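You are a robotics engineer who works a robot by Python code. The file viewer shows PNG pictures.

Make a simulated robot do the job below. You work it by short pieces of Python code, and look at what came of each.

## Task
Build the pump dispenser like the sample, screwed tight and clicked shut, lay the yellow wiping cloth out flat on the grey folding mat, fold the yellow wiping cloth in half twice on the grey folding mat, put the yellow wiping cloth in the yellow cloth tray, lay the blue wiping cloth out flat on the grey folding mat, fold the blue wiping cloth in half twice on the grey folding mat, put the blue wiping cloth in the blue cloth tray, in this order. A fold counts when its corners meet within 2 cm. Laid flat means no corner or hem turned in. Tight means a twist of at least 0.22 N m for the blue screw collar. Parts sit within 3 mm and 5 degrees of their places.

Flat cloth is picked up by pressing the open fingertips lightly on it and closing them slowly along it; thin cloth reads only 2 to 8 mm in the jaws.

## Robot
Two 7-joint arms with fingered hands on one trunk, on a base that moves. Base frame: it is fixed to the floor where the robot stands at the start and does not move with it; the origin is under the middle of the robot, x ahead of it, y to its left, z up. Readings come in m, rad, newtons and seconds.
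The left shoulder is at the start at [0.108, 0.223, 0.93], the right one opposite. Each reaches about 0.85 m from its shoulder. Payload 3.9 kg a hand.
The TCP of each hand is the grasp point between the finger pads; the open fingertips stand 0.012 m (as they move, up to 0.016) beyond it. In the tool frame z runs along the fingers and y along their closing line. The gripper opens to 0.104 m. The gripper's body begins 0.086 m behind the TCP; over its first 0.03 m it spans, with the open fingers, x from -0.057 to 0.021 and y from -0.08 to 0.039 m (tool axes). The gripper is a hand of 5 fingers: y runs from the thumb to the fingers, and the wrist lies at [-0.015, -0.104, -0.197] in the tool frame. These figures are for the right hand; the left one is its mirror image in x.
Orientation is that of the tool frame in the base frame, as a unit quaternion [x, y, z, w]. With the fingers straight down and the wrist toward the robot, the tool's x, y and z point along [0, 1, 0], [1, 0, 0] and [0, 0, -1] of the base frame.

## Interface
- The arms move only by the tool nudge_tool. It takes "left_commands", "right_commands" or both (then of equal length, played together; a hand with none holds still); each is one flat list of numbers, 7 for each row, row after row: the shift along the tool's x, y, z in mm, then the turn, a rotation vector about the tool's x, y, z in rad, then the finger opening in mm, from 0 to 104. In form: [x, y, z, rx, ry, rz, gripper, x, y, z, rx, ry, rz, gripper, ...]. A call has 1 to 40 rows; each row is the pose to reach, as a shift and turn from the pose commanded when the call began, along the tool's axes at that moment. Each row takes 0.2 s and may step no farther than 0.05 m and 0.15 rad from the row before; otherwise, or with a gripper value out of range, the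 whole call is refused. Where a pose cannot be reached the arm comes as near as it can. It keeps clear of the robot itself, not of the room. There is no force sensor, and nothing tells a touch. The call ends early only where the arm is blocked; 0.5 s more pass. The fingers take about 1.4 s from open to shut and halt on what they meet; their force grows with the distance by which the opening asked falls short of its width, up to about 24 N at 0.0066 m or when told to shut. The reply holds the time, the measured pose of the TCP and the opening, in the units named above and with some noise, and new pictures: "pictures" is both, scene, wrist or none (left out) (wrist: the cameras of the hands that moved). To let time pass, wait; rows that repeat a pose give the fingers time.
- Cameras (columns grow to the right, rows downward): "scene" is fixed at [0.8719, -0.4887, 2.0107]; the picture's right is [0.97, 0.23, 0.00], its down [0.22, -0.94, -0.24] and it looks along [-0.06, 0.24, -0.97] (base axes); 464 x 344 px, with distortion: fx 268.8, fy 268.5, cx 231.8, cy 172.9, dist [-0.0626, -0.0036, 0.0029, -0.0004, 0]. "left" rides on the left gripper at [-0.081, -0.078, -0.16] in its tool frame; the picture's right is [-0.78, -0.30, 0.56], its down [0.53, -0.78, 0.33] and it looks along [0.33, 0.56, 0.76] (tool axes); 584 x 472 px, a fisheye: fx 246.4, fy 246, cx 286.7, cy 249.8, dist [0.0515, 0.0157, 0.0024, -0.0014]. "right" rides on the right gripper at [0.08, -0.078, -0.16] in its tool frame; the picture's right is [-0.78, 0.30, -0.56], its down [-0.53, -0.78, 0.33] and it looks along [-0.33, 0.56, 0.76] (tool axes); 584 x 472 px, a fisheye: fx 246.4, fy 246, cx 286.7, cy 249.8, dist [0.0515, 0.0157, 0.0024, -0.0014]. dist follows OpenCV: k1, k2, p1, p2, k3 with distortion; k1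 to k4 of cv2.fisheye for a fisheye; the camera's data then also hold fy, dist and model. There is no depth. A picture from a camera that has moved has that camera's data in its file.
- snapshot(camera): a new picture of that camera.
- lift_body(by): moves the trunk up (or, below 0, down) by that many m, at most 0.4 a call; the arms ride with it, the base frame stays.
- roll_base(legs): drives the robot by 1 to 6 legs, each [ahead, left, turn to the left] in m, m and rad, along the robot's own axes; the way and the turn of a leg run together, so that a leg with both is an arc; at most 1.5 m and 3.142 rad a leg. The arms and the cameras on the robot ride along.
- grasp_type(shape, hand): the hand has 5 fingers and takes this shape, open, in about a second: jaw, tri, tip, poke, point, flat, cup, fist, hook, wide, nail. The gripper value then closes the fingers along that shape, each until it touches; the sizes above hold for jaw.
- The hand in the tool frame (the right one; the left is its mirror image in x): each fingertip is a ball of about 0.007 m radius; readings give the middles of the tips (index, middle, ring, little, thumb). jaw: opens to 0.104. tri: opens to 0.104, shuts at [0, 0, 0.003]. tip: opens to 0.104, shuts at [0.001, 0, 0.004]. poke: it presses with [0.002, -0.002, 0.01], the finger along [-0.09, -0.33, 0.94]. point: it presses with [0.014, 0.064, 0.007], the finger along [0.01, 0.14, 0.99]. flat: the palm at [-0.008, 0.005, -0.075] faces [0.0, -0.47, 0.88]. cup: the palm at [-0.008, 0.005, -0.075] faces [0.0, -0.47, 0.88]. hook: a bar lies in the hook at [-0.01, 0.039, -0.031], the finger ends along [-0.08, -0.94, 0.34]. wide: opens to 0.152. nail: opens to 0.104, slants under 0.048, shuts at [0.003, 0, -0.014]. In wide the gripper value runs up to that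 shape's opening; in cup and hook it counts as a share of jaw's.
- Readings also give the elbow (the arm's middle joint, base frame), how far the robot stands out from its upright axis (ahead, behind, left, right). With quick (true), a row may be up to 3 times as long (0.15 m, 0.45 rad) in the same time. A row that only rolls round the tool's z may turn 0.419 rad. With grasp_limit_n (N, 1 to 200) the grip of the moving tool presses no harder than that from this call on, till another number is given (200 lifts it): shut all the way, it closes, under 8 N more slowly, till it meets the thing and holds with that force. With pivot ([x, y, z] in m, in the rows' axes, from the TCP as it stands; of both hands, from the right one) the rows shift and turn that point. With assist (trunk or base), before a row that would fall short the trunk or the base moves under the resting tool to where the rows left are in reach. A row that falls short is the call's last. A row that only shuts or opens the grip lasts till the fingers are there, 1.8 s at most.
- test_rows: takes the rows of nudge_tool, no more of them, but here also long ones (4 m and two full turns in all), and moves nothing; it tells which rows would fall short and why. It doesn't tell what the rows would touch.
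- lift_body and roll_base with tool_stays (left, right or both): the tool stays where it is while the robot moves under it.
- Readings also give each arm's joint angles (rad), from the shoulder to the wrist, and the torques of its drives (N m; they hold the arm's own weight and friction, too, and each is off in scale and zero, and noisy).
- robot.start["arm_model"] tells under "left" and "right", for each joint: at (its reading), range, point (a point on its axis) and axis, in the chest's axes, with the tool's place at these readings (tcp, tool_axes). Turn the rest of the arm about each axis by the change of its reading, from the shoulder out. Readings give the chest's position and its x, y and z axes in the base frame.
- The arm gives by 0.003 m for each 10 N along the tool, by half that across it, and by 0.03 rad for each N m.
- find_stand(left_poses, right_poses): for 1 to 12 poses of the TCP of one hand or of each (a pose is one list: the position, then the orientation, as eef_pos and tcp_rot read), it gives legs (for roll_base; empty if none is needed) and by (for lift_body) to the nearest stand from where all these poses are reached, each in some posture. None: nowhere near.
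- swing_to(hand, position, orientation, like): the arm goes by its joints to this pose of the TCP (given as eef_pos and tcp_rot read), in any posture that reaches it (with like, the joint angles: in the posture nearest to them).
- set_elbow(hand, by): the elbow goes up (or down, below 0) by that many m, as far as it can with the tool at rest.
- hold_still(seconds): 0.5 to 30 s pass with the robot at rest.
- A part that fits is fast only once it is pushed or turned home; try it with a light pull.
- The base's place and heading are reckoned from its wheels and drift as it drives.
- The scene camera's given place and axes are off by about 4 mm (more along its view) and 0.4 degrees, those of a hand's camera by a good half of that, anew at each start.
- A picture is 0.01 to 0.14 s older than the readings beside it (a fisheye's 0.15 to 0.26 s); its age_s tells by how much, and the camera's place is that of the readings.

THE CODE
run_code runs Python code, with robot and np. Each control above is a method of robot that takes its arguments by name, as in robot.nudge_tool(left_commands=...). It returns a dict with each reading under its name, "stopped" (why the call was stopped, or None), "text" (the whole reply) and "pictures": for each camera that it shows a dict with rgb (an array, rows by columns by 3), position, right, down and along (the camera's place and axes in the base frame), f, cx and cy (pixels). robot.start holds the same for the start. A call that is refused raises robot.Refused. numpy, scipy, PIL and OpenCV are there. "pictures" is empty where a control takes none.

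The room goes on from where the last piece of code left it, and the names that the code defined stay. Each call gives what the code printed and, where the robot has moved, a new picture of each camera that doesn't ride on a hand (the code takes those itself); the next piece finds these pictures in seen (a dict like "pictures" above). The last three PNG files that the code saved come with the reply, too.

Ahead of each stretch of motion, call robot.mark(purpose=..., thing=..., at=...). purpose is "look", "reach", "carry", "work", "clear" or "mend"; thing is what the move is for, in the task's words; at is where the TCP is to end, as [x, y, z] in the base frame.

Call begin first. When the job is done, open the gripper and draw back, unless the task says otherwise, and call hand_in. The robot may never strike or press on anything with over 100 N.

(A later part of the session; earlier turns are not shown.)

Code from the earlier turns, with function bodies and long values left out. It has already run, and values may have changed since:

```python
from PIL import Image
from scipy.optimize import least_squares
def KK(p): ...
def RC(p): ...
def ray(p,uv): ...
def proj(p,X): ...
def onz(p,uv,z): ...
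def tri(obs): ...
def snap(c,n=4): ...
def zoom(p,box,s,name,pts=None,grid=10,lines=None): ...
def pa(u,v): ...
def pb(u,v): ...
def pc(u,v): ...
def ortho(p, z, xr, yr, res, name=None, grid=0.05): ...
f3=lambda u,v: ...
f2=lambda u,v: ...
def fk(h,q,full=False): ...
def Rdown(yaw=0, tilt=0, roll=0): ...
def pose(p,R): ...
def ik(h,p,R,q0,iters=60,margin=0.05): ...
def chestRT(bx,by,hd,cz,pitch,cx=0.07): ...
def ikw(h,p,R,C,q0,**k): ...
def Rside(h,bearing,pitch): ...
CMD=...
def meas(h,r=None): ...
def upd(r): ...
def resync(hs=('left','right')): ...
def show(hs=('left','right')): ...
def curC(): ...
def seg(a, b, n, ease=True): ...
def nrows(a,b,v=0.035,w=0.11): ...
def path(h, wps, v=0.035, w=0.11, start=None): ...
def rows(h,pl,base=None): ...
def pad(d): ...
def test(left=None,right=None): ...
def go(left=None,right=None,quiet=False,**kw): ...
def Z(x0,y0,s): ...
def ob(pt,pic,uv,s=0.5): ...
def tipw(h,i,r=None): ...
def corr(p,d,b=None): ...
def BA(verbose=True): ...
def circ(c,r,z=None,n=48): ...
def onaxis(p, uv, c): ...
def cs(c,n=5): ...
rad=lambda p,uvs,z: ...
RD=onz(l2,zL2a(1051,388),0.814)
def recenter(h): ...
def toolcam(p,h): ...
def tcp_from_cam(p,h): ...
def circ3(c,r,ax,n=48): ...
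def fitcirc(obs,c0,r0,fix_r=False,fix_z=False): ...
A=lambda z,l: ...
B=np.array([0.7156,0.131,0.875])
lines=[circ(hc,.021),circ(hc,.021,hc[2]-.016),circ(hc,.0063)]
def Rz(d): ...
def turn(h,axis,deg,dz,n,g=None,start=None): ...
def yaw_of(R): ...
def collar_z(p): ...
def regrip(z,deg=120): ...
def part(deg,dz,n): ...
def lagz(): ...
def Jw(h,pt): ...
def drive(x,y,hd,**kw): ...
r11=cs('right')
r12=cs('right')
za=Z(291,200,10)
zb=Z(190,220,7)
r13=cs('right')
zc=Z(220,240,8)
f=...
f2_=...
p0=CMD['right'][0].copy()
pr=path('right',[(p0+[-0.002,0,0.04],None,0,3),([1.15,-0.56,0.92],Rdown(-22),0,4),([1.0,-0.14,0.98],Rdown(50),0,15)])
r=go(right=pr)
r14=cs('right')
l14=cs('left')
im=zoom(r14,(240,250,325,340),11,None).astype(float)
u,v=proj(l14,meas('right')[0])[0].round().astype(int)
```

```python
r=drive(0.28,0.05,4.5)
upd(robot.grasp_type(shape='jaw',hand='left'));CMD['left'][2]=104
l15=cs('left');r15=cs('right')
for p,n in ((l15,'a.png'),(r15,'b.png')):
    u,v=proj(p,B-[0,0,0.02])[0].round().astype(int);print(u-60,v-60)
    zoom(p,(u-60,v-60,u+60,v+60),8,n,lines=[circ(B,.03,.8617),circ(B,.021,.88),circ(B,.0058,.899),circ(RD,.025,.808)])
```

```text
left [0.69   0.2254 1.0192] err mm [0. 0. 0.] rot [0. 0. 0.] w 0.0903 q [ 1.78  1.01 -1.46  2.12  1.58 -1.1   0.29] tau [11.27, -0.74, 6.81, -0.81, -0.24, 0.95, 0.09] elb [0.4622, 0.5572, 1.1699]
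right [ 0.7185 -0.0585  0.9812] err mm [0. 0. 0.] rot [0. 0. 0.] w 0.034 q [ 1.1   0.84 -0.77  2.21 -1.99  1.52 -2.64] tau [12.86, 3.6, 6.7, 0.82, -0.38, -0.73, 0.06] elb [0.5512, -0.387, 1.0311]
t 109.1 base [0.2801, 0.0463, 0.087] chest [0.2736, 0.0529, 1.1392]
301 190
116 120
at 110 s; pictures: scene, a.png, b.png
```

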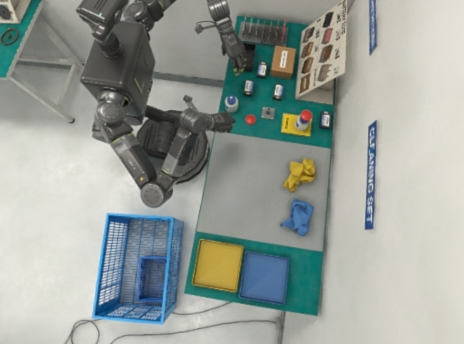

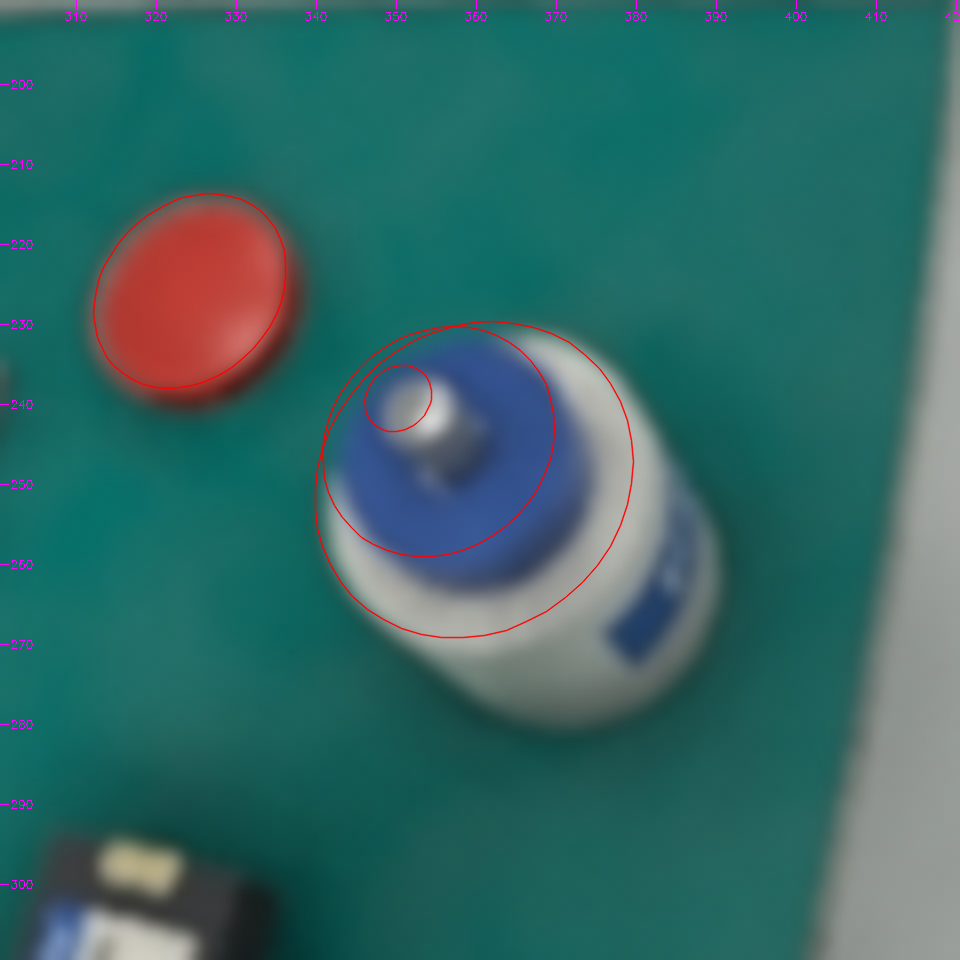

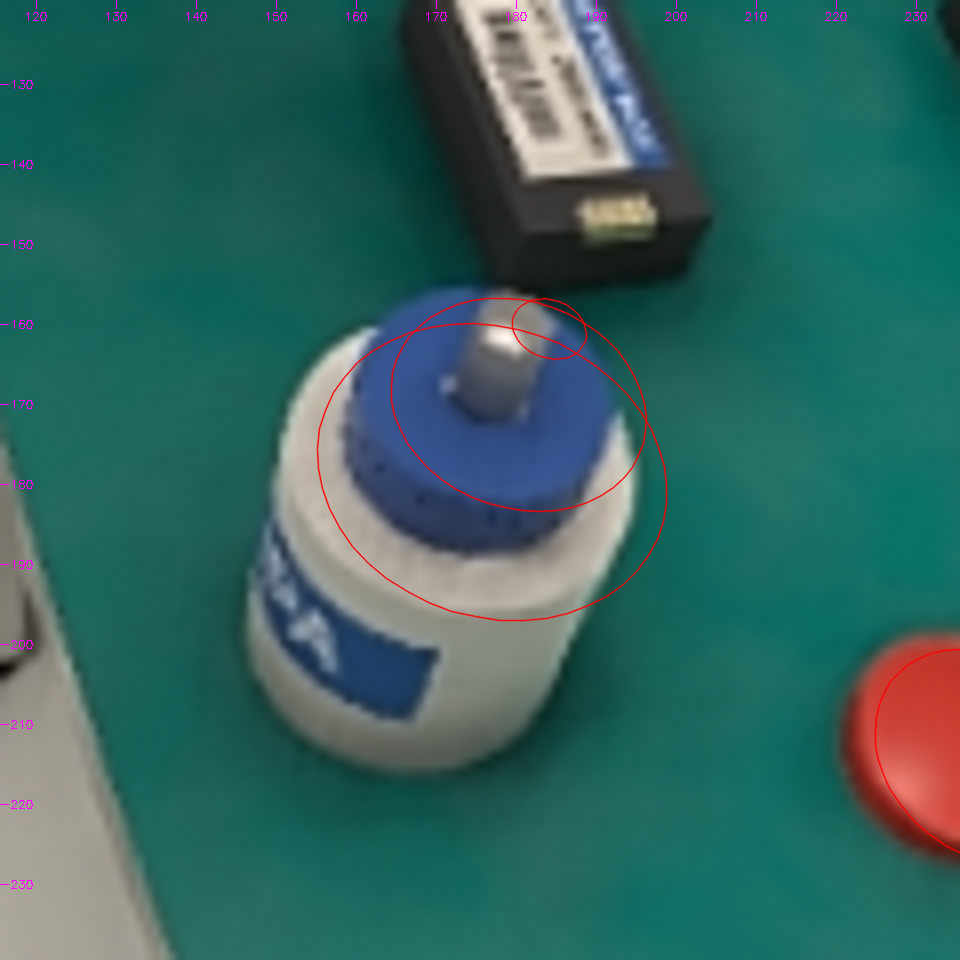

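```python
za=Z(301,190,8);zb=Z(116,120,8)
X,e=tri([(l15,za(418,411)),(r15,zb(516,318))]);print(X,e)
Ba=onz(l15,za(418,411),0.899);Bb=onz(r15,zb(516,318),0.899);print(Ba,Bb)
B=np.r_[(Ba+Bb)[:2]/2,0.875];print(B)
RL=Rside('left',-75,25);zt=RL[:,2];hold=np.array([B[0],B[1],0.846])+0.005*np.array([zt[0],zt[1],0])/np.hypot(*zt[:2])
robot.mark(purpose='reach',thing='bottle (left hand), dish over the stem (right hand)',at=[float(v) for v in hold])
pl=path('left',[(hold-0.11*zt+[0,0,0.035],RL,92,12),(hold-0.045*zt+[0,0,0.006],None,90,3),(hold,None,88,3)])
pr=path('right',[([B[0]+0.001,B[1]-0.02,0.96],Rdown(60),0,12),([B[0]+0.001,B[1],0.925],None,0,6)])
t=test(pl,pr)
print(ikw('left',hold,RL,curC(),[0.5,0.5,-0.8,1.9,0.4,-0.6,1.6]))
```

```text
[0.7108 0.1329 0.8998] [array([0.2, 0. ]), array([ 0.2, -0.1])]
[0.7114 0.1327 0.899 ] [0.7109 0.1334 0.899 ]
[0.7111 0.1331 0.875 ]
every row is in reach
left fingertips at the last pose, as now bent (base frame): [[0.772, 0.137, 0.851], [0.77, 0.143, 0.835], [0.76, 0.149, 0.822], [0.752, 0.17, 0.814], [0.657, 0.109, 0.846]]
right fingertips at the last pose, as now bent (base frame): [[0.716, 0.158, 0.92], [0.731, 0.149, 0.92], [0.732, 0.117, 0.99], [0.742, 0.11, 0.994], [0.698, 0.11, 0.921]]
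(array([ 0.2561,  0.7078, -0.7059,  2.0981,  0.3312, -0.5148,  1.6449]), np.float64(1.247098977667378e-06), array([0.3417, 0.4846, 0.8885]))
at 110 s; pictures: scene
```

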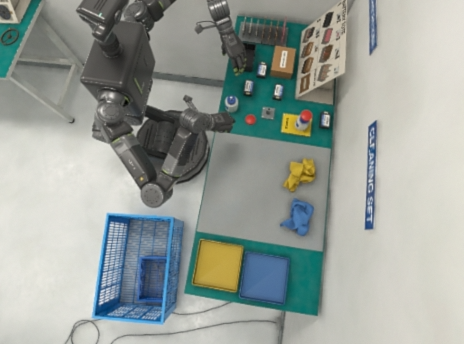

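```python
r=go(pl,pr)
r=go(left=path('left',[(None,None,0,1)]),grasp_limit_n=12);print(r['left_fingertips'])
l16=cs('left',8);r16=cs('right',8)
lines=[circ(B,.03,.8617),circ(B,.021,.88),circ(B,.0058,.899)]
def bright(im,g,name): Image.fromarray(np.clip(im.astype(float)*g,0,255).astype(np.uint8)).save(name)
bright(zoom(l16,(245,185,385,335),7,None,lines=lines),1.4,'a.png')
bright(zoom(r16,(205,255,320,355),9,None,lines=lines),1.4,'b.png')
```

```text
Traceback (most recent call last):
  File "code55", line 2, in <module>
    r=go(pl,pr)
  File "code8", line 38, in go
    r=upd(robot.nudge_tool(**{h+'_commands':rows(h,v[i:i+40]) for h,v in d.items()},**kw))
          ~~~~~~~~~~~~~~~~^^^^^^^^^^^^^^^^^^^^^^^^^^^^^^^^^^^^^^^^^^^^^^^^^^^^^^^^^^^^^^^
Refused: row 6 steps farther than a row can; nothing moved
at 110 s; pictures: scene
```

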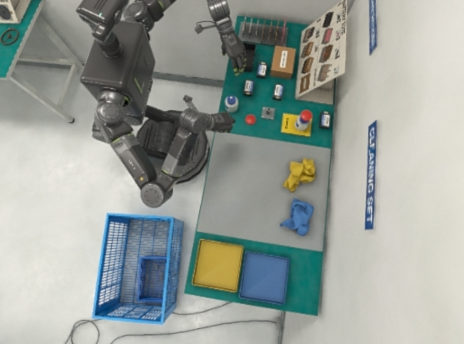

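```python
pl=path('left',[(hold-0.11*zt+[0,0,0.035],RL,92,14),(hold-0.045*zt+[0,0,0.006],None,90,3),(hold,None,88,3)])
pr=path('right',[([B[0]+0.001,B[1]-0.02,0.96],Rdown(60),0,14),([B[0]+0.001,B[1],0.925],None,0,6)])
r=go(pl,pr)
r=go(left=path('left',[(None,None,0,1)]),grasp_limit_n=12);print(r['left_fingertips'])
l16=cs('left',8);r16=cs('right',8)
lines=[circ(B,.03,.8617),circ(B,.021,.88),circ(B,.0058,.899)]
def bright(im,g,name): Image.fromarray(np.clip(im.astype(float)*g,0,255).astype(np.uint8)).save(name)
bright(zoom(l16,(245,185,385,335),7,None,lines=lines),1.4,'a.png')
bright(zoom(r16,(205,255,320,355),9,None,lines=lines),1.4,'b.png')
```

```text
left [0.7119 0.1274 0.8472] err mm [-0.5 -0.8  1.2] rot [-0.003  0.001 -0.004] w 0.0875 q [ 0.55  0.87 -1.09  2.1  -0.05 -0.48  2.24] tau [8.67, 4.7, 5.56, 4.95, -0.6, 0.69, -0.01] elb [0.3883, 0.5258, 0.9439]
right [0.7123 0.1347 0.9239] err mm [ 0.2  1.6 -1.1] rot [ 0.003  0.003 -0.002] w 0.0345 q [ 1.16  0.34 -1.07  1.9  -2.17  1.4  -2.77] tau [14.82, 0.52, 7.17, 2.63, -0.21, -0.73, 0.07] elb [0.6183, -0.241, 1.0014]
t 115.2 base [0.2801, 0.0463, 0.087] chest [0.2724, 0.0526, 1.1405]
left [0.7121 0.1274 0.8471] err mm [-0.3 -0.8  1.1] rot [-0.003  0.001 -0.004] w 0.0561 q [ 0.55  0.87 -1.09  2.1  -0.05 -0.48  2.24] tau [8.95, 4.98, 5.21, 5.14, -0.36, 0.76, 0.05] elb [0.3877, 0.5238, 0.9438]
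t 117.0 base [0.2801, 0.0463, 0.087] chest [0.2725, 0.0527, 1.1405]
[[-0.0061, 0.0319, 0.0039], [0.0112, 0.0377, 0.0037], [0.0272, 0.0347, -0.0004], [0.0425, 0.0335, -0.0119], [-0.0008, -0.0369, 0.0033]]
at 117 s; pictures: scene, a.png, b.png
```

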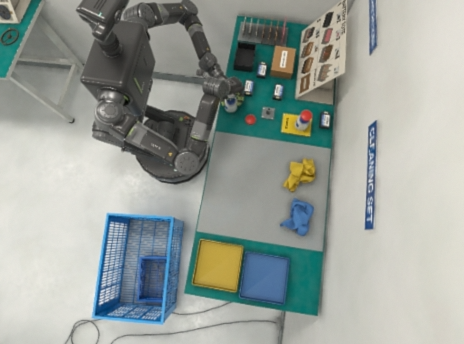

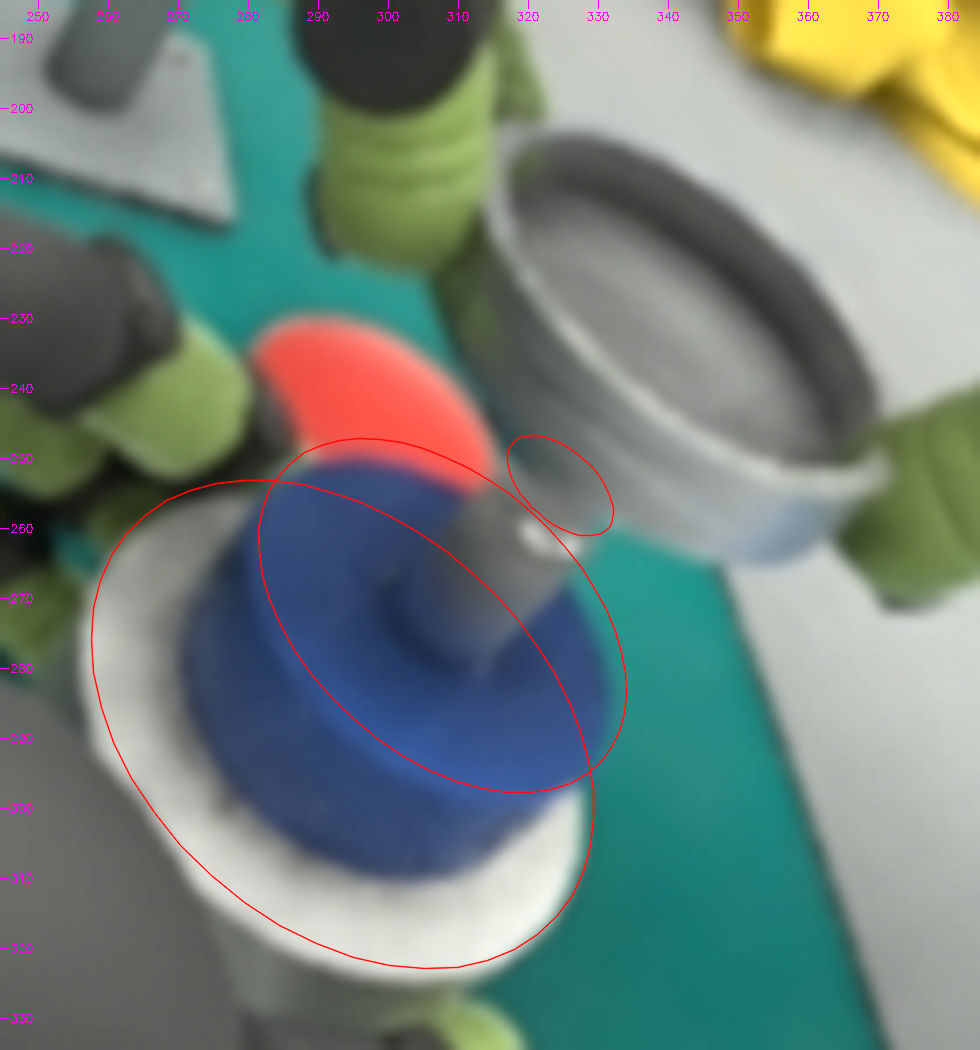

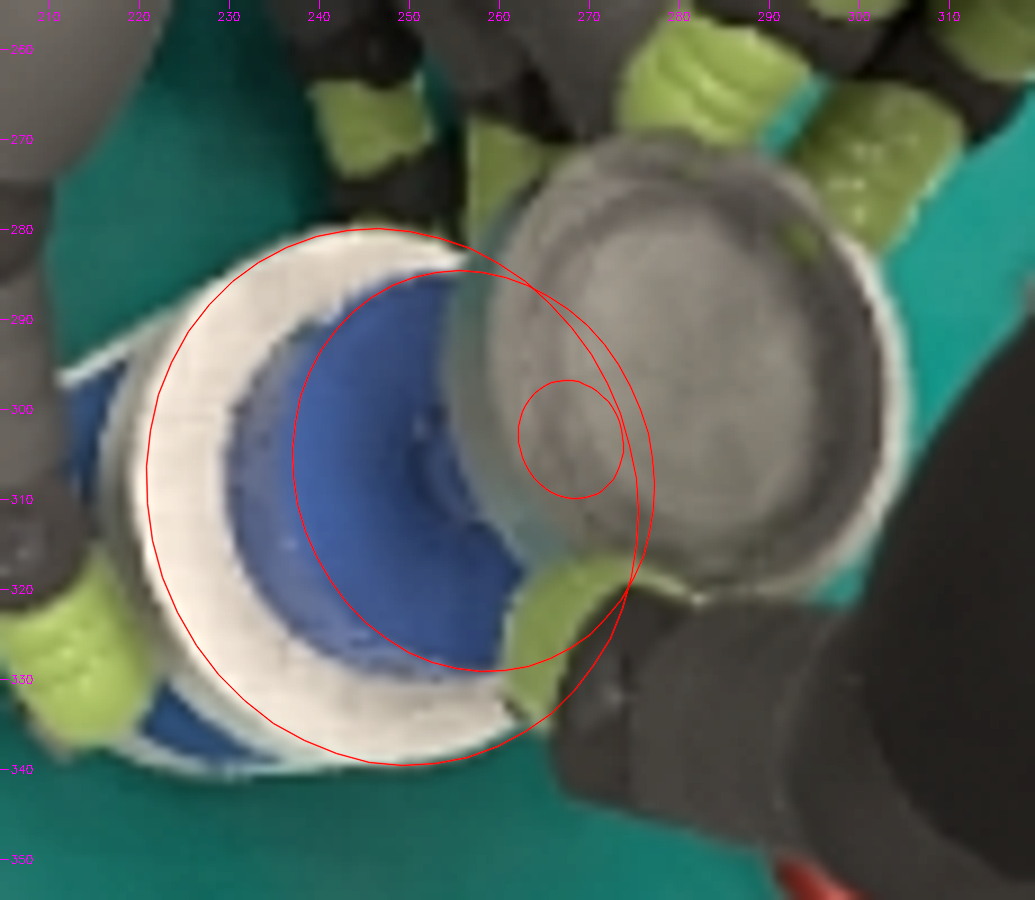

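```python
def fitstack(items,c0,free_n=True):
    # items: (r0,dz0,[(pic,uvs)...]) coaxial circles; dz of the first is 0
    n=len(items)
    def cir(x,i): 
        ax=np.array([x[3],x[4],1.]);ax/=np.linalg.norm(ax);return circ3(x[:3]+ax*(x[5+n+i] if i else 0),x[5+i],ax,n=240)
    def res(x):
        o=[]
        for i,(r0,dz0,obs) in enumerate(items):
            X=cir(x,i)
            for p,uvs in obs:
                C=proj(p,X);a=C[:-1];d=C[1:]-a
                for uv in uvs:
                    t=np.clip(((uv-a)*d).sum(1)/(d*d).sum(1),0,1);e=uv-(a+t[:,None]*d);j=np.argmin((e*e).sum(1))
                    o.append((e[j][0]*d[j][1]-e[j][1]*d[j][0])/np.linalg.norm(d[j]))
            o+=[(x[5+i]-r0)/0.001,(x[5+n+i]-dz0)/0.003]
        return np.r_[o,x[3:5]/(0.1 if free_n else 1e-3)]
    x0=np.r_[c0,0,0,[it[0] for it in items],[it[1] for it in items]]
    s=least_squares(res,x0,x_scale=np.r_[[1e-3]*3,.02,.02,[1e-3]*(2*n)]);x=s.x
    print('c',x[:3],'tilt deg',np.degrees(x[3:5]),'r',x[5:5+n],'dz',x[5+n:],'rms',np.sqrt(np.mean(s.fun**2)).round(2))
    return x,[cir(x,i) for i in range(n)]
za=Z(245,185,7);zb=Z(205,255,9)
xd,Ld=fitstack([(.0226,0,[(l16,A(za,[(487,200),(540,305),(650,415),(760,480),(850,495),(888,465)])),(r16,A(zb,[(487,350),(520,220),(600,145),(680,127),(880,290),(912,400),(890,520),(800,590)]))]),
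 (.0202,0,[(l16,A(za,[(510,195),(530,148),(585,133),(700,185),(810,295),(875,395),(820,468),(720,440),(600,345)])),(r16,A(zb,[(872,330),(885,430),(850,530),(790,572)]))]),
 (.0226,-.008,[(l16,A(za,[(432,285),(620,520),(700,555),(770,567),(835,535)])),(r16,A(zb,[(440,370),(460,260),(465,480),(520,560)]))])],[0.712,0.134,0.922])
xb,Lb=fitstack([(.0207,0,[(l16,A(za,[(245,540),(280,478),(340,460),(590,600),(612,700),(575,785),(490,810),(370,770),(270,650)])),(r16,A(zb,[(285,450),(320,350),(410,280),(310,570),(400,660),(480,680)]))]),
 (.021,-.016,[(l16,A(za,[(178,660),(220,780),(310,865),(410,883),(510,835)])),(r16,A(zb,[(222,470),(260,355),(250,590),(330,660)]))]),
 (.03,-.0187,[(l16,A(za,[(80,630),(120,530),(230,485),(190,880),(300,960),(420,982),(540,935),(585,820)])),(r16,A(zb,[(133,470),(190,315),(290,240),(370,224),(170,640),(270,730),(400,765),(500,735)]))])],[0.711,0.133,0.879],False)
bright(zoom(l16,(245,185,385,335),7,None,lines=Ld+Lb+[circ(xb,.0058,xb[2]+.019),circ(xb,.0058)]),1.4,'a.png')
bright(zoom(r16,(205,255,320,355),9,None,lines=Ld+Lb),1.4,'b.png')
```

```text
c [0.712  0.1352 0.9231] tilt deg [ 0.0924 -1.1508] r [0.0218 0.019  0.0225] dz [ 0.     -0.0001 -0.0081] rms 0.53
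c [0.7108 0.1332 0.8775] tilt deg [-0.0027 -0.0026] r [0.0211 0.021  0.0304] dz [-0.     -0.0158 -0.0177] rms 0.5
at 117 s; pictures: a.png, b.png
```

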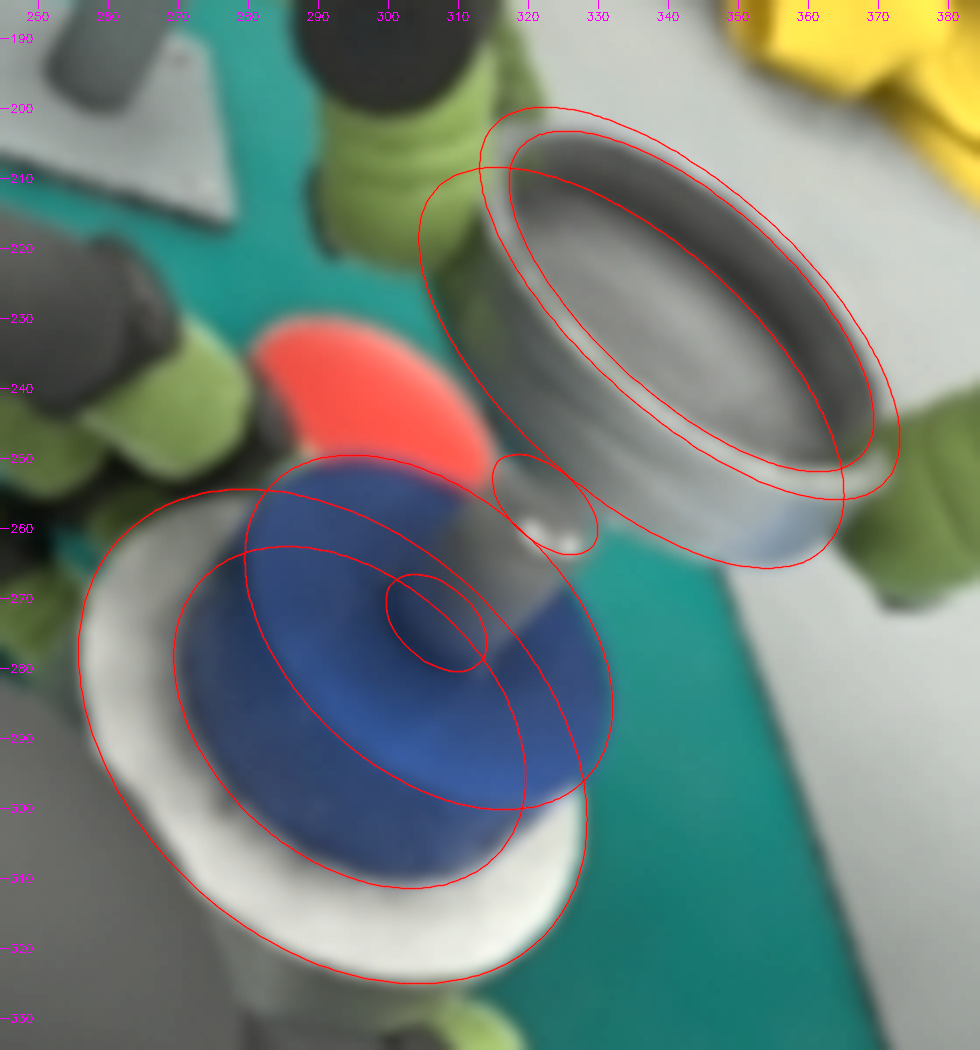

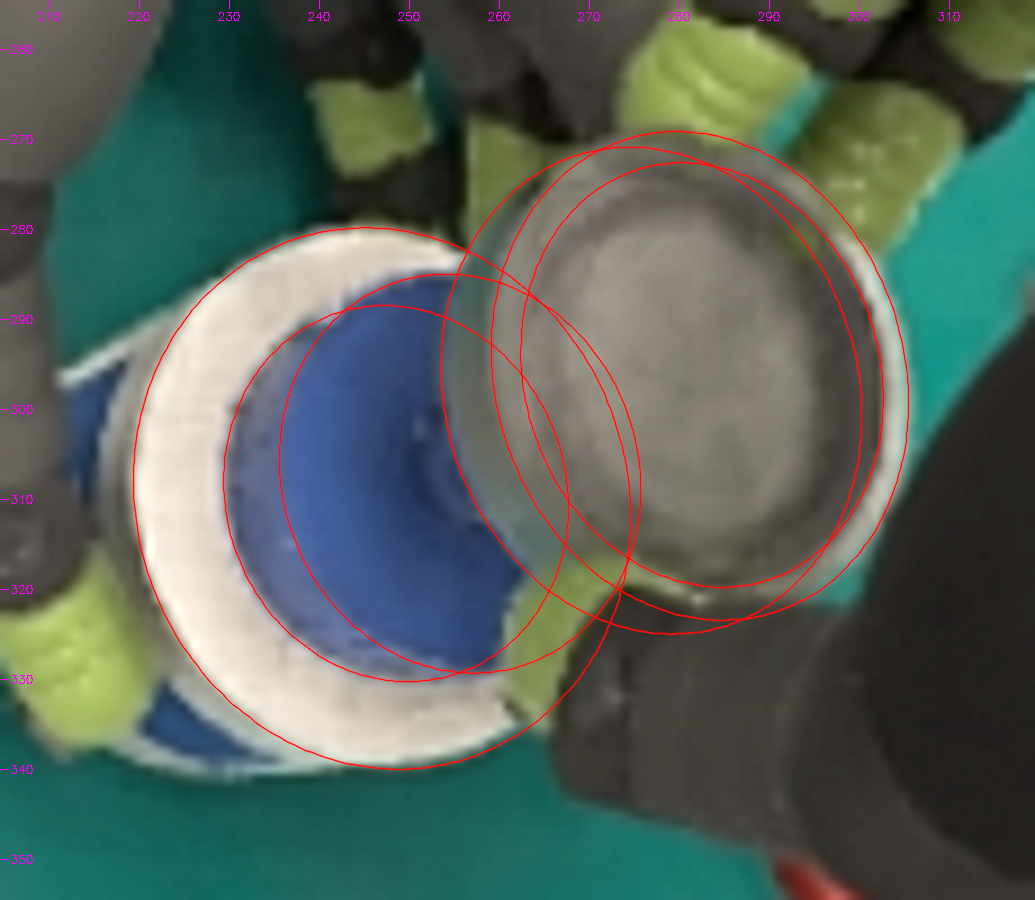

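```python
robot.mark(purpose='work',thing='dish pressed onto the pump stem',at=[0.711,0.133,0.906])
p0=CMD['right'][0].copy();d=np.array([-0.0012,-0.0022,0])
r=go(right=path('right',[(p0+d+[0,0,-0.005],None,0,2),(p0+d+[0,0,-0.015],None,0,4)]),grasp_limit_n=18);print(r['right_fingertips']);show(['left'])
l17=cs('left',8);r17=cs('right',8)
def shl(L,d): return [x+d for x in L]
def reg(p,p_old):
    # the holding hand has not moved: reuse its earlier camera pose
    q=dict(p_old);q['rgb']=p['rgb'];return q
bright(zoom(reg(l17,l16),(245,185,385,335),7,None,lines=shl(Ld[:1]+Ld[2:],d+[0,0,-0.015])+Lb[:1]),1.4,'a.png')
bright(zoom(r17,(205,255,320,355),9,None,lines=shl(Ld[:1],d+[0,0,-0.015])+Lb[2:]),1.4,'b.png')
```

```text
right [0.7111 0.131  0.9092] err mm [ 0.2  0.1 -0.8] rot [ 0.005  0.003 -0.002] w 0.0336 q [ 1.12  0.35 -1.07  1.92 -2.19  1.38 -2.78] tau [13.88, 1.02, 6.39, 3.3, 0.16, -0.23, 0.04] elb [0.6145, -0.2411, 0.9924]
t 118.6 base [0.2801, 0.0463, 0.087] chest [0.2737, 0.0522, 1.1399]
[[0.0083, 0.024, 0.0041], [-0.0094, 0.0237, 0.0037], [-0.025, -0.0034, -0.066], [-0.0373, -0.0061, -0.0707], [0.0015, -0.0263, 0.0026]]
left [0.7125 0.1262 0.8475] err mm [ 0.1 -2.   1.5] rot [-0.    -0.001 -0.004] w 0.0512 q [ 0.56  0.87 -1.09  2.11 -0.05 -0.48  2.24] tau [8.73, 5.08, 6.5, 4.55, -0.63, 0.32, 0.15] elb [0.3893, 0.524, 0.941]
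t 118.6 base [0.2801, 0.0463, 0.087] chest [0.2737, 0.0522, 1.1399]
at 119 s; pictures: scene, a.png, b.png
```

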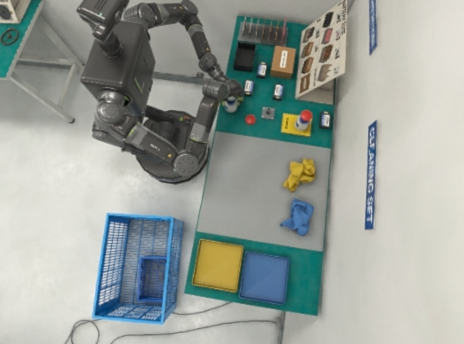

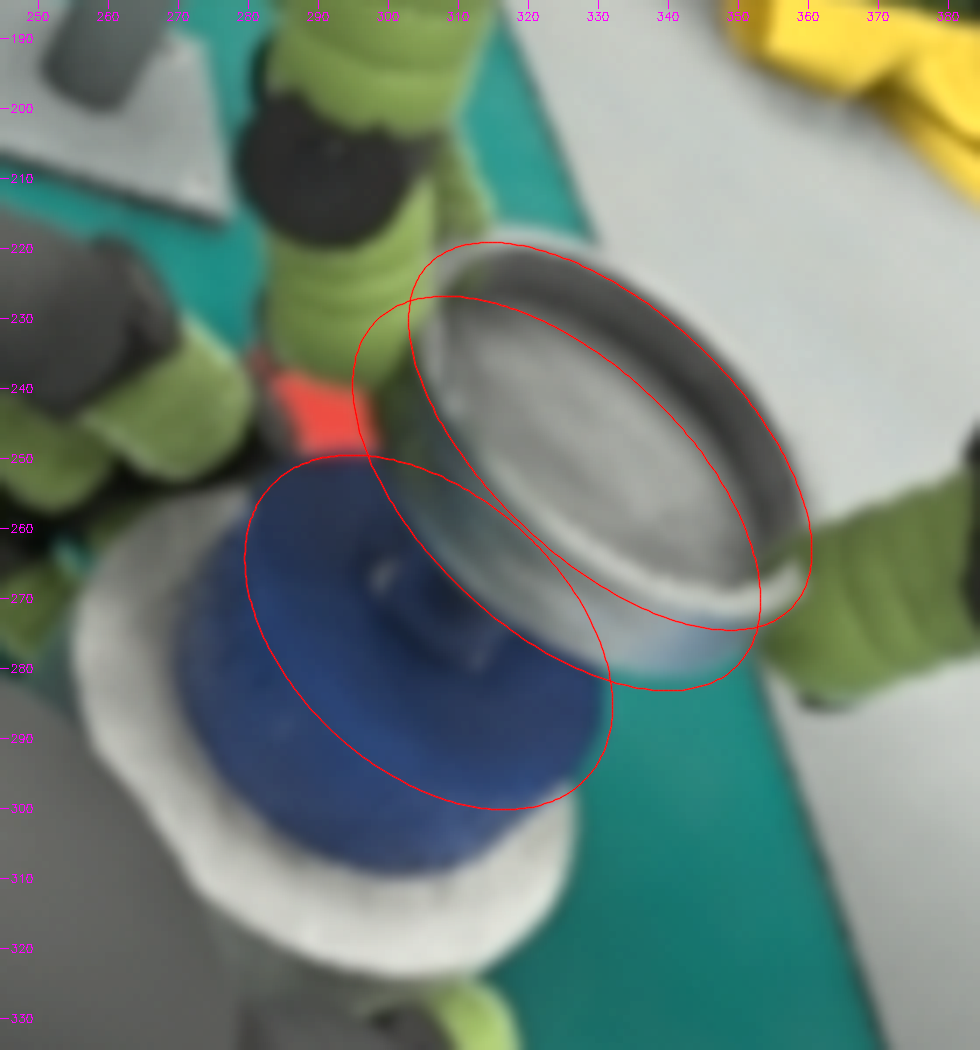

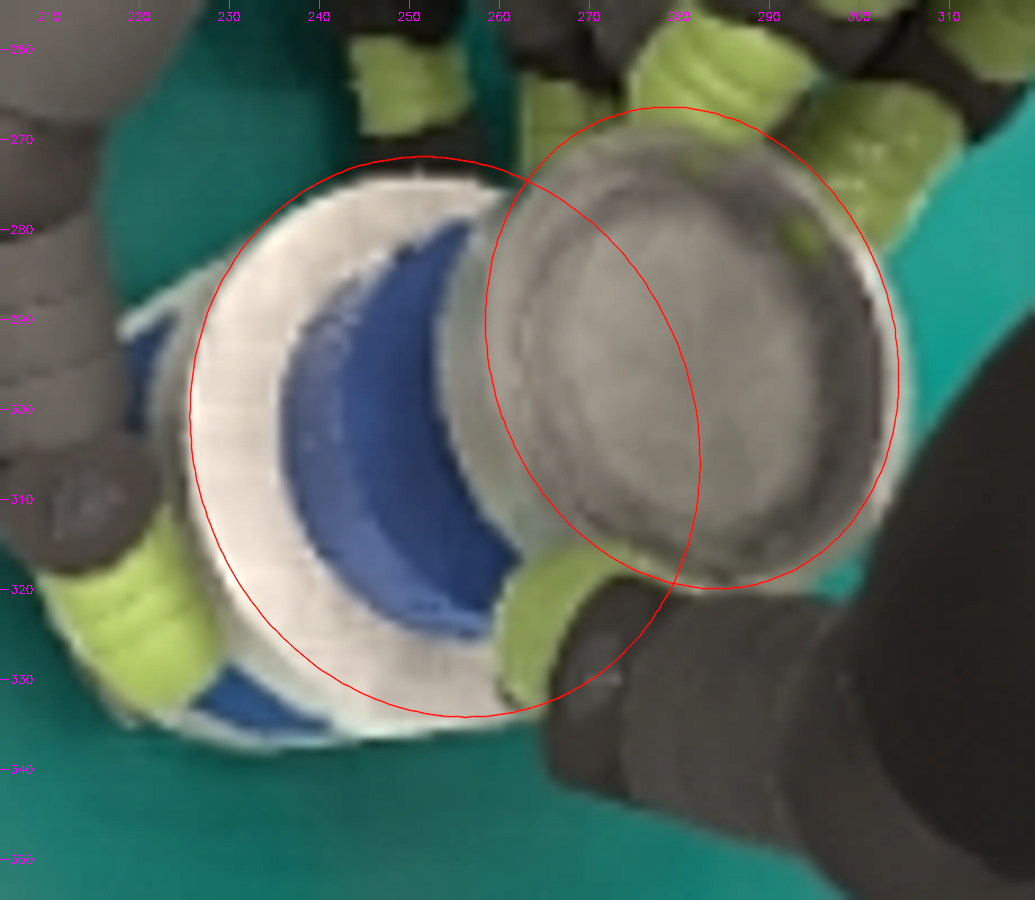

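```python
p1=CMD['right'][0].copy()
r=go(right=path('right',[(p1+[0,0,-0.0045],None,0,3)]),grasp_limit_n=22);print(r['right_fingertips']);show(['left'])
l18=cs('left',8);r18=cs('right',8)
bright(zoom(reg(l18,l16),(245,185,385,335),7,None,lines=shl(Ld[:1]+Ld[2:],d+[0,0,-0.017])+Lb[:1]),1.4,'a.png')
bright(zoom(r18,(205,255,320,355),9,None),1.4,'b.png')
```

```text
right [0.7106 0.1324 0.906 ] err mm [-0.3  1.5  0.5] rot [ 0.006  0.    -0.003] w 0.0332 q [ 1.12  0.35 -1.07  1.91 -2.2   1.37 -2.78] tau [12.65, 1.07, 5.13, 2.13, 0.1, 0.31, -0.03] elb [0.6142, -0.2421, 0.9897]
t 119.6 base [0.2801, 0.0463, 0.087] chest [0.2734, 0.0522, 1.14]
[[0.0083, 0.024, 0.0041], [-0.0079, 0.0234, 0.0046], [-0.025, -0.0034, -0.066], [-0.0373, -0.0061, -0.0707], [0.0002, -0.0262, 0.0025]]
left [0.7124 0.1262 0.8474] err mm [-0.  -2.   1.4] rot [-0.     0.001 -0.004] w 0.0512 q [ 0.56  0.87 -1.09  2.11 -0.05 -0.48  2.24] tau [9.66, 5.37, 6.36, 4.68, -0.54, 0.5, 0.1] elb [0.3893, 0.524, 0.941]
t 119.6 base [0.2801, 0.0463, 0.087] chest [0.2734, 0.0522, 1.14]
at 120 s; pictures: scene, a.png, b.png
```

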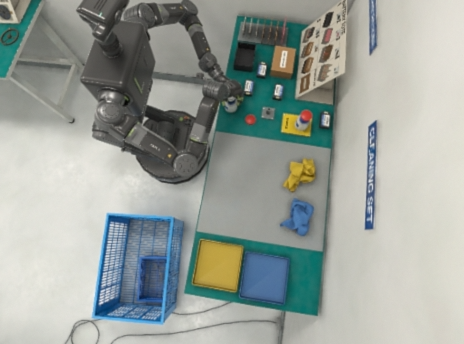

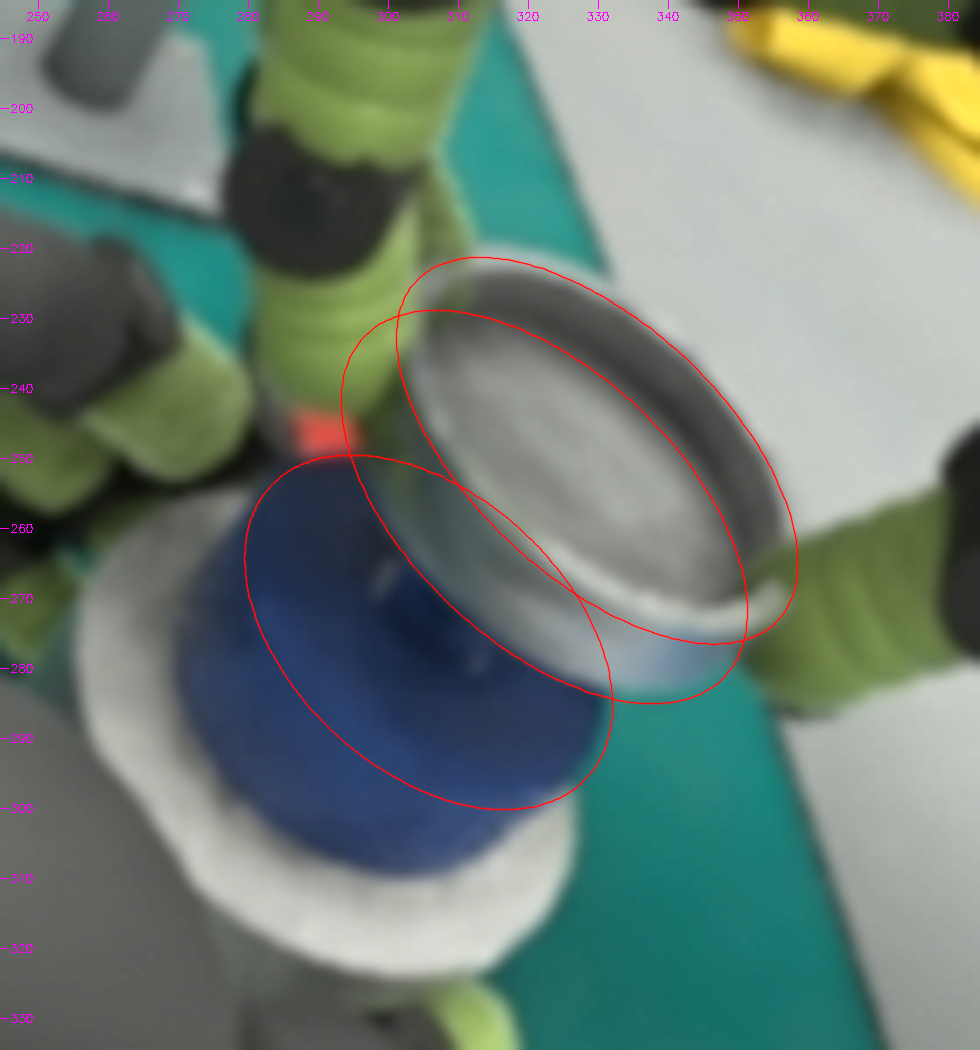

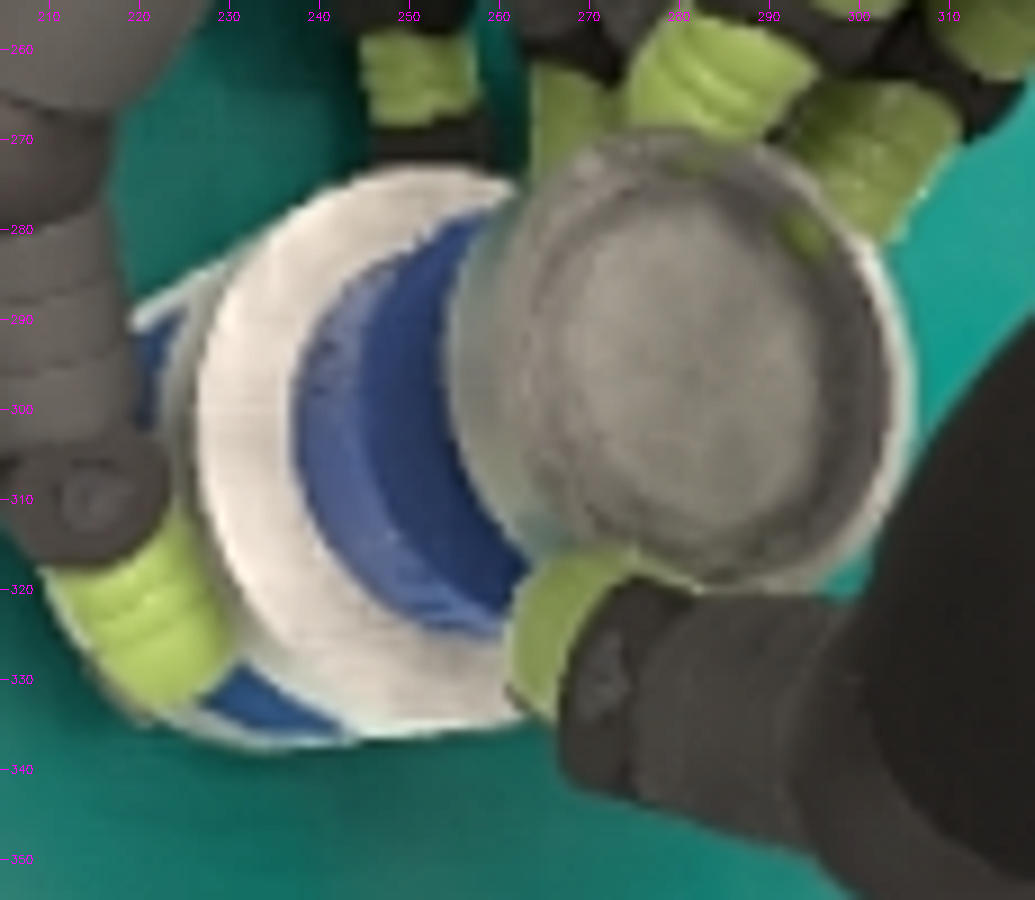

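```python
r=go(right=path('right',[(p1+[0,0,-0.0085],None,0,3)]),grasp_limit_n=24);print(r['right_fingertips']);show(['left'])
l19=cs('left',8);r19=cs('right',8)
bright(zoom(reg(l19,l16),(245,185,385,335),7,None,lines=shl(Ld[:1]+Ld[2:],d+[0,0,-0.017])+Lb[:1]),1.4,'a.png')
bright(zoom(r19,(205,255,320,355),9,None),1.4,'b.png')
```

```text
right [0.7108 0.1316 0.9064] err mm [-0.1  0.7  4.9] rot [ 0.008 -0.002 -0.003] w 0.0329 q [ 1.11  0.35 -1.07  1.91 -2.2   1.37 -2.78] tau [9.88, 1.88, 2.93, 0.85, 0.05, 0.5, -0.07] elb [0.6142, -0.2421, 0.9897]
t 120.4 base [0.2801, 0.0463, 0.087] chest [0.2731, 0.0534, 1.1402]
[[0.0083, 0.024, 0.0041], [-0.0088, 0.0241, 0.0045], [-0.025, -0.0034, -0.066], [-0.0373, -0.0061, -0.0707], [0.0002, -0.0262, 0.0025]]
left [0.7123 0.1263 0.8474] err mm [-0.1 -1.9  1.4] rot [-0.001  0.001 -0.002] w 0.0512 q [ 0.56  0.87 -1.09  2.11 -0.05 -0.48  2.24] tau [9.81, 5.23, 6.4, 5.06, -0.49, 0.84, 0.1] elb [0.3893, 0.524, 0.941]
t 120.4 base [0.2801, 0.0463, 0.087] chest [0.2731, 0.0534, 1.1402]
at 120 s; pictures: scene, a.png, b.png
```

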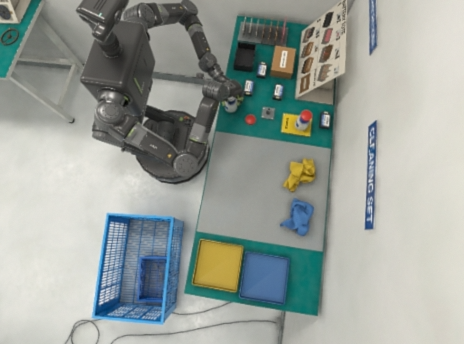

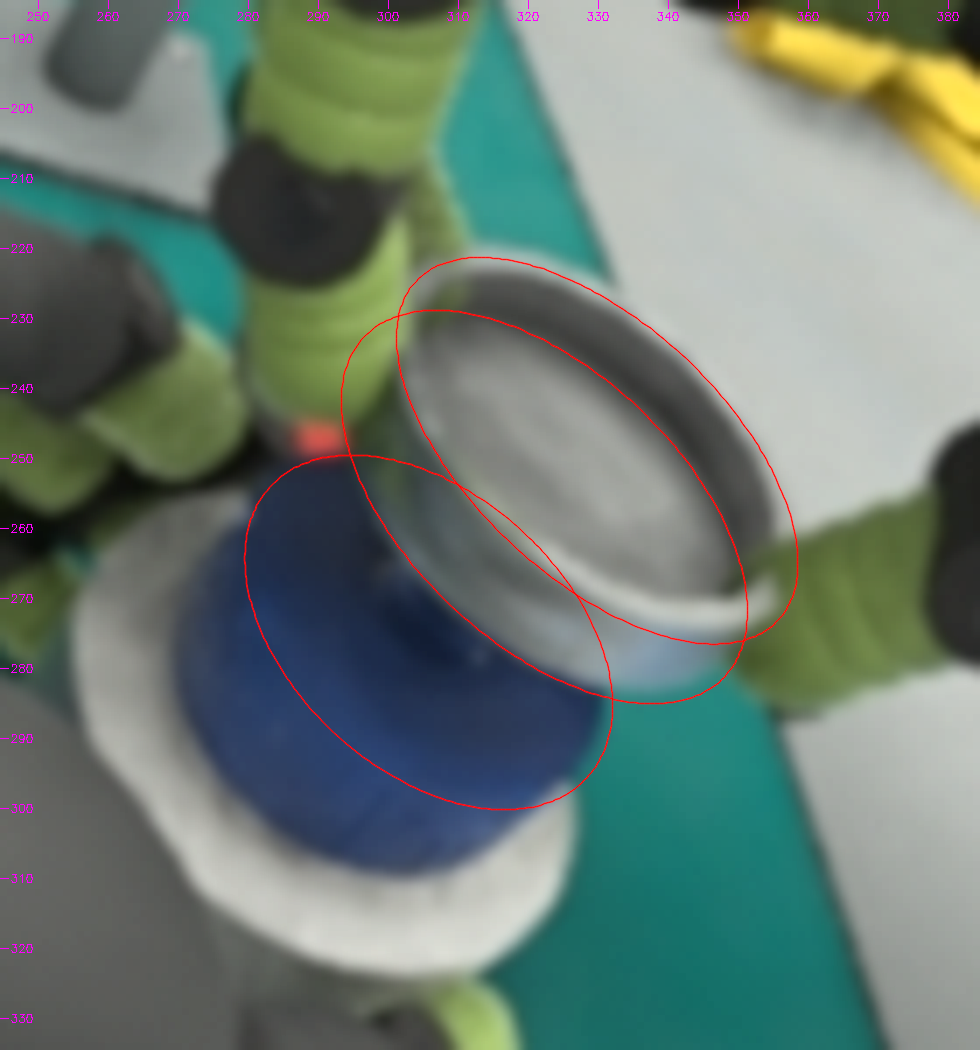

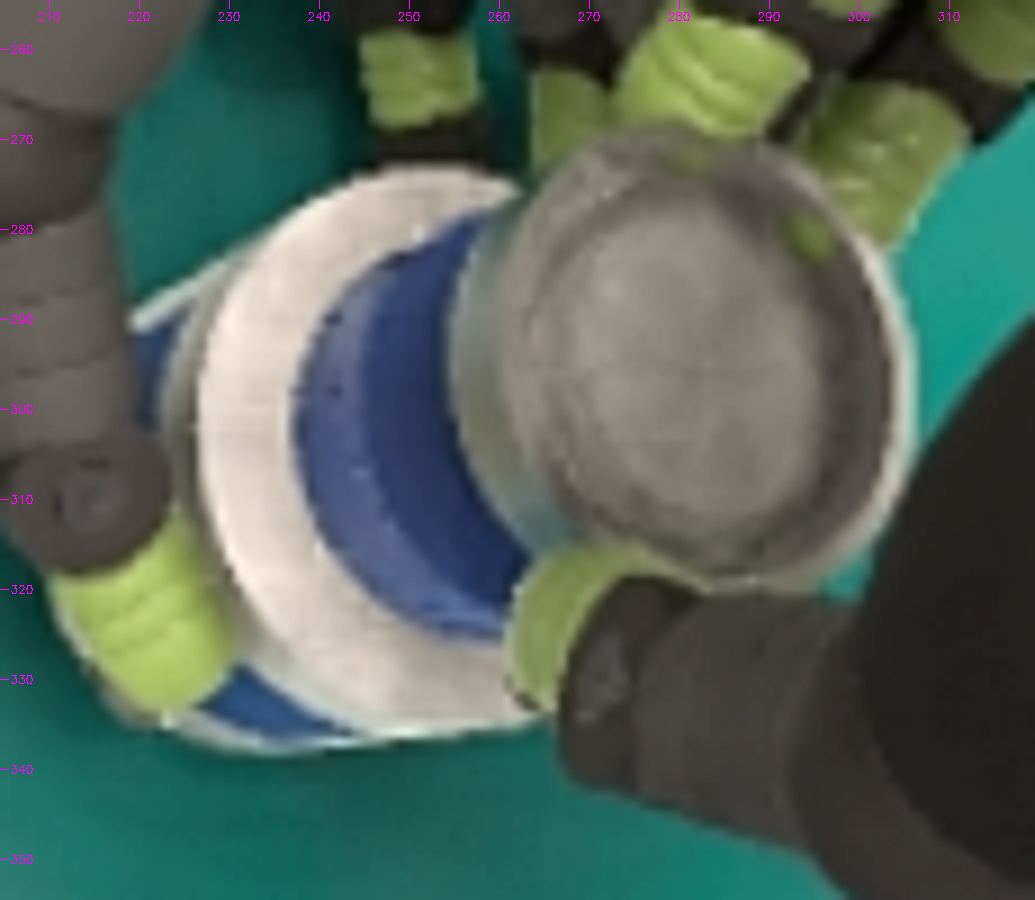

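```python
r=go(right=path('right',[(p1+[0,0,0.0],None,0,3)]));print(r['right_fingertips']);show(['left'])
l20=cs('left',8);r20=cs('right',8)
bright(zoom(reg(l20,l16),(245,185,385,335),7,None,lines=shl(Ld[:1]+Ld[2:],d+[0,0,-0.017])+Lb[:1]),1.4,'a.png')
bright(zoom(r20,(205,255,320,355),9,None),1.4,'b.png')
```

```text
right [0.7114 0.1311 0.9081] err mm [ 0.5  0.2 -1.9] rot [ 0.007  0.002 -0.005] w 0.0324 q [ 1.12  0.36 -1.07  1.92 -2.19  1.38 -2.78] tau [14.49, 1.04, 6.97, 3.3, 0.1, -0.27, 0.09] elb [0.6144, -0.2425, 0.9939]
t 121.4 base [0.2801, 0.0463, 0.087] chest [0.2742, 0.052, 1.1398]
[[0.0083, 0.024, 0.0041], [-0.0088, 0.0241, 0.0045], [-0.025, -0.0034, -0.066], [-0.0373, -0.0061, -0.0707], [0.0002, -0.0262, 0.0025]]
left [0.7114 0.1266 0.8485] err mm [-1.  -1.6  2.5] rot [-0.001 -0.002 -0.004] w 0.0512 q [ 0.56  0.87 -1.09  2.11 -0.05 -0.48  2.24] tau [8.8, 6.0, 6.4, 4.28, -0.66, 0.21, 0.12] elb [0.3893, 0.524, 0.941]
t 121.4 base [0.2801, 0.0463, 0.087] chest [0.2742, 0.052, 1.1398]
at 121 s; pictures: scene, a.png, b.png
```

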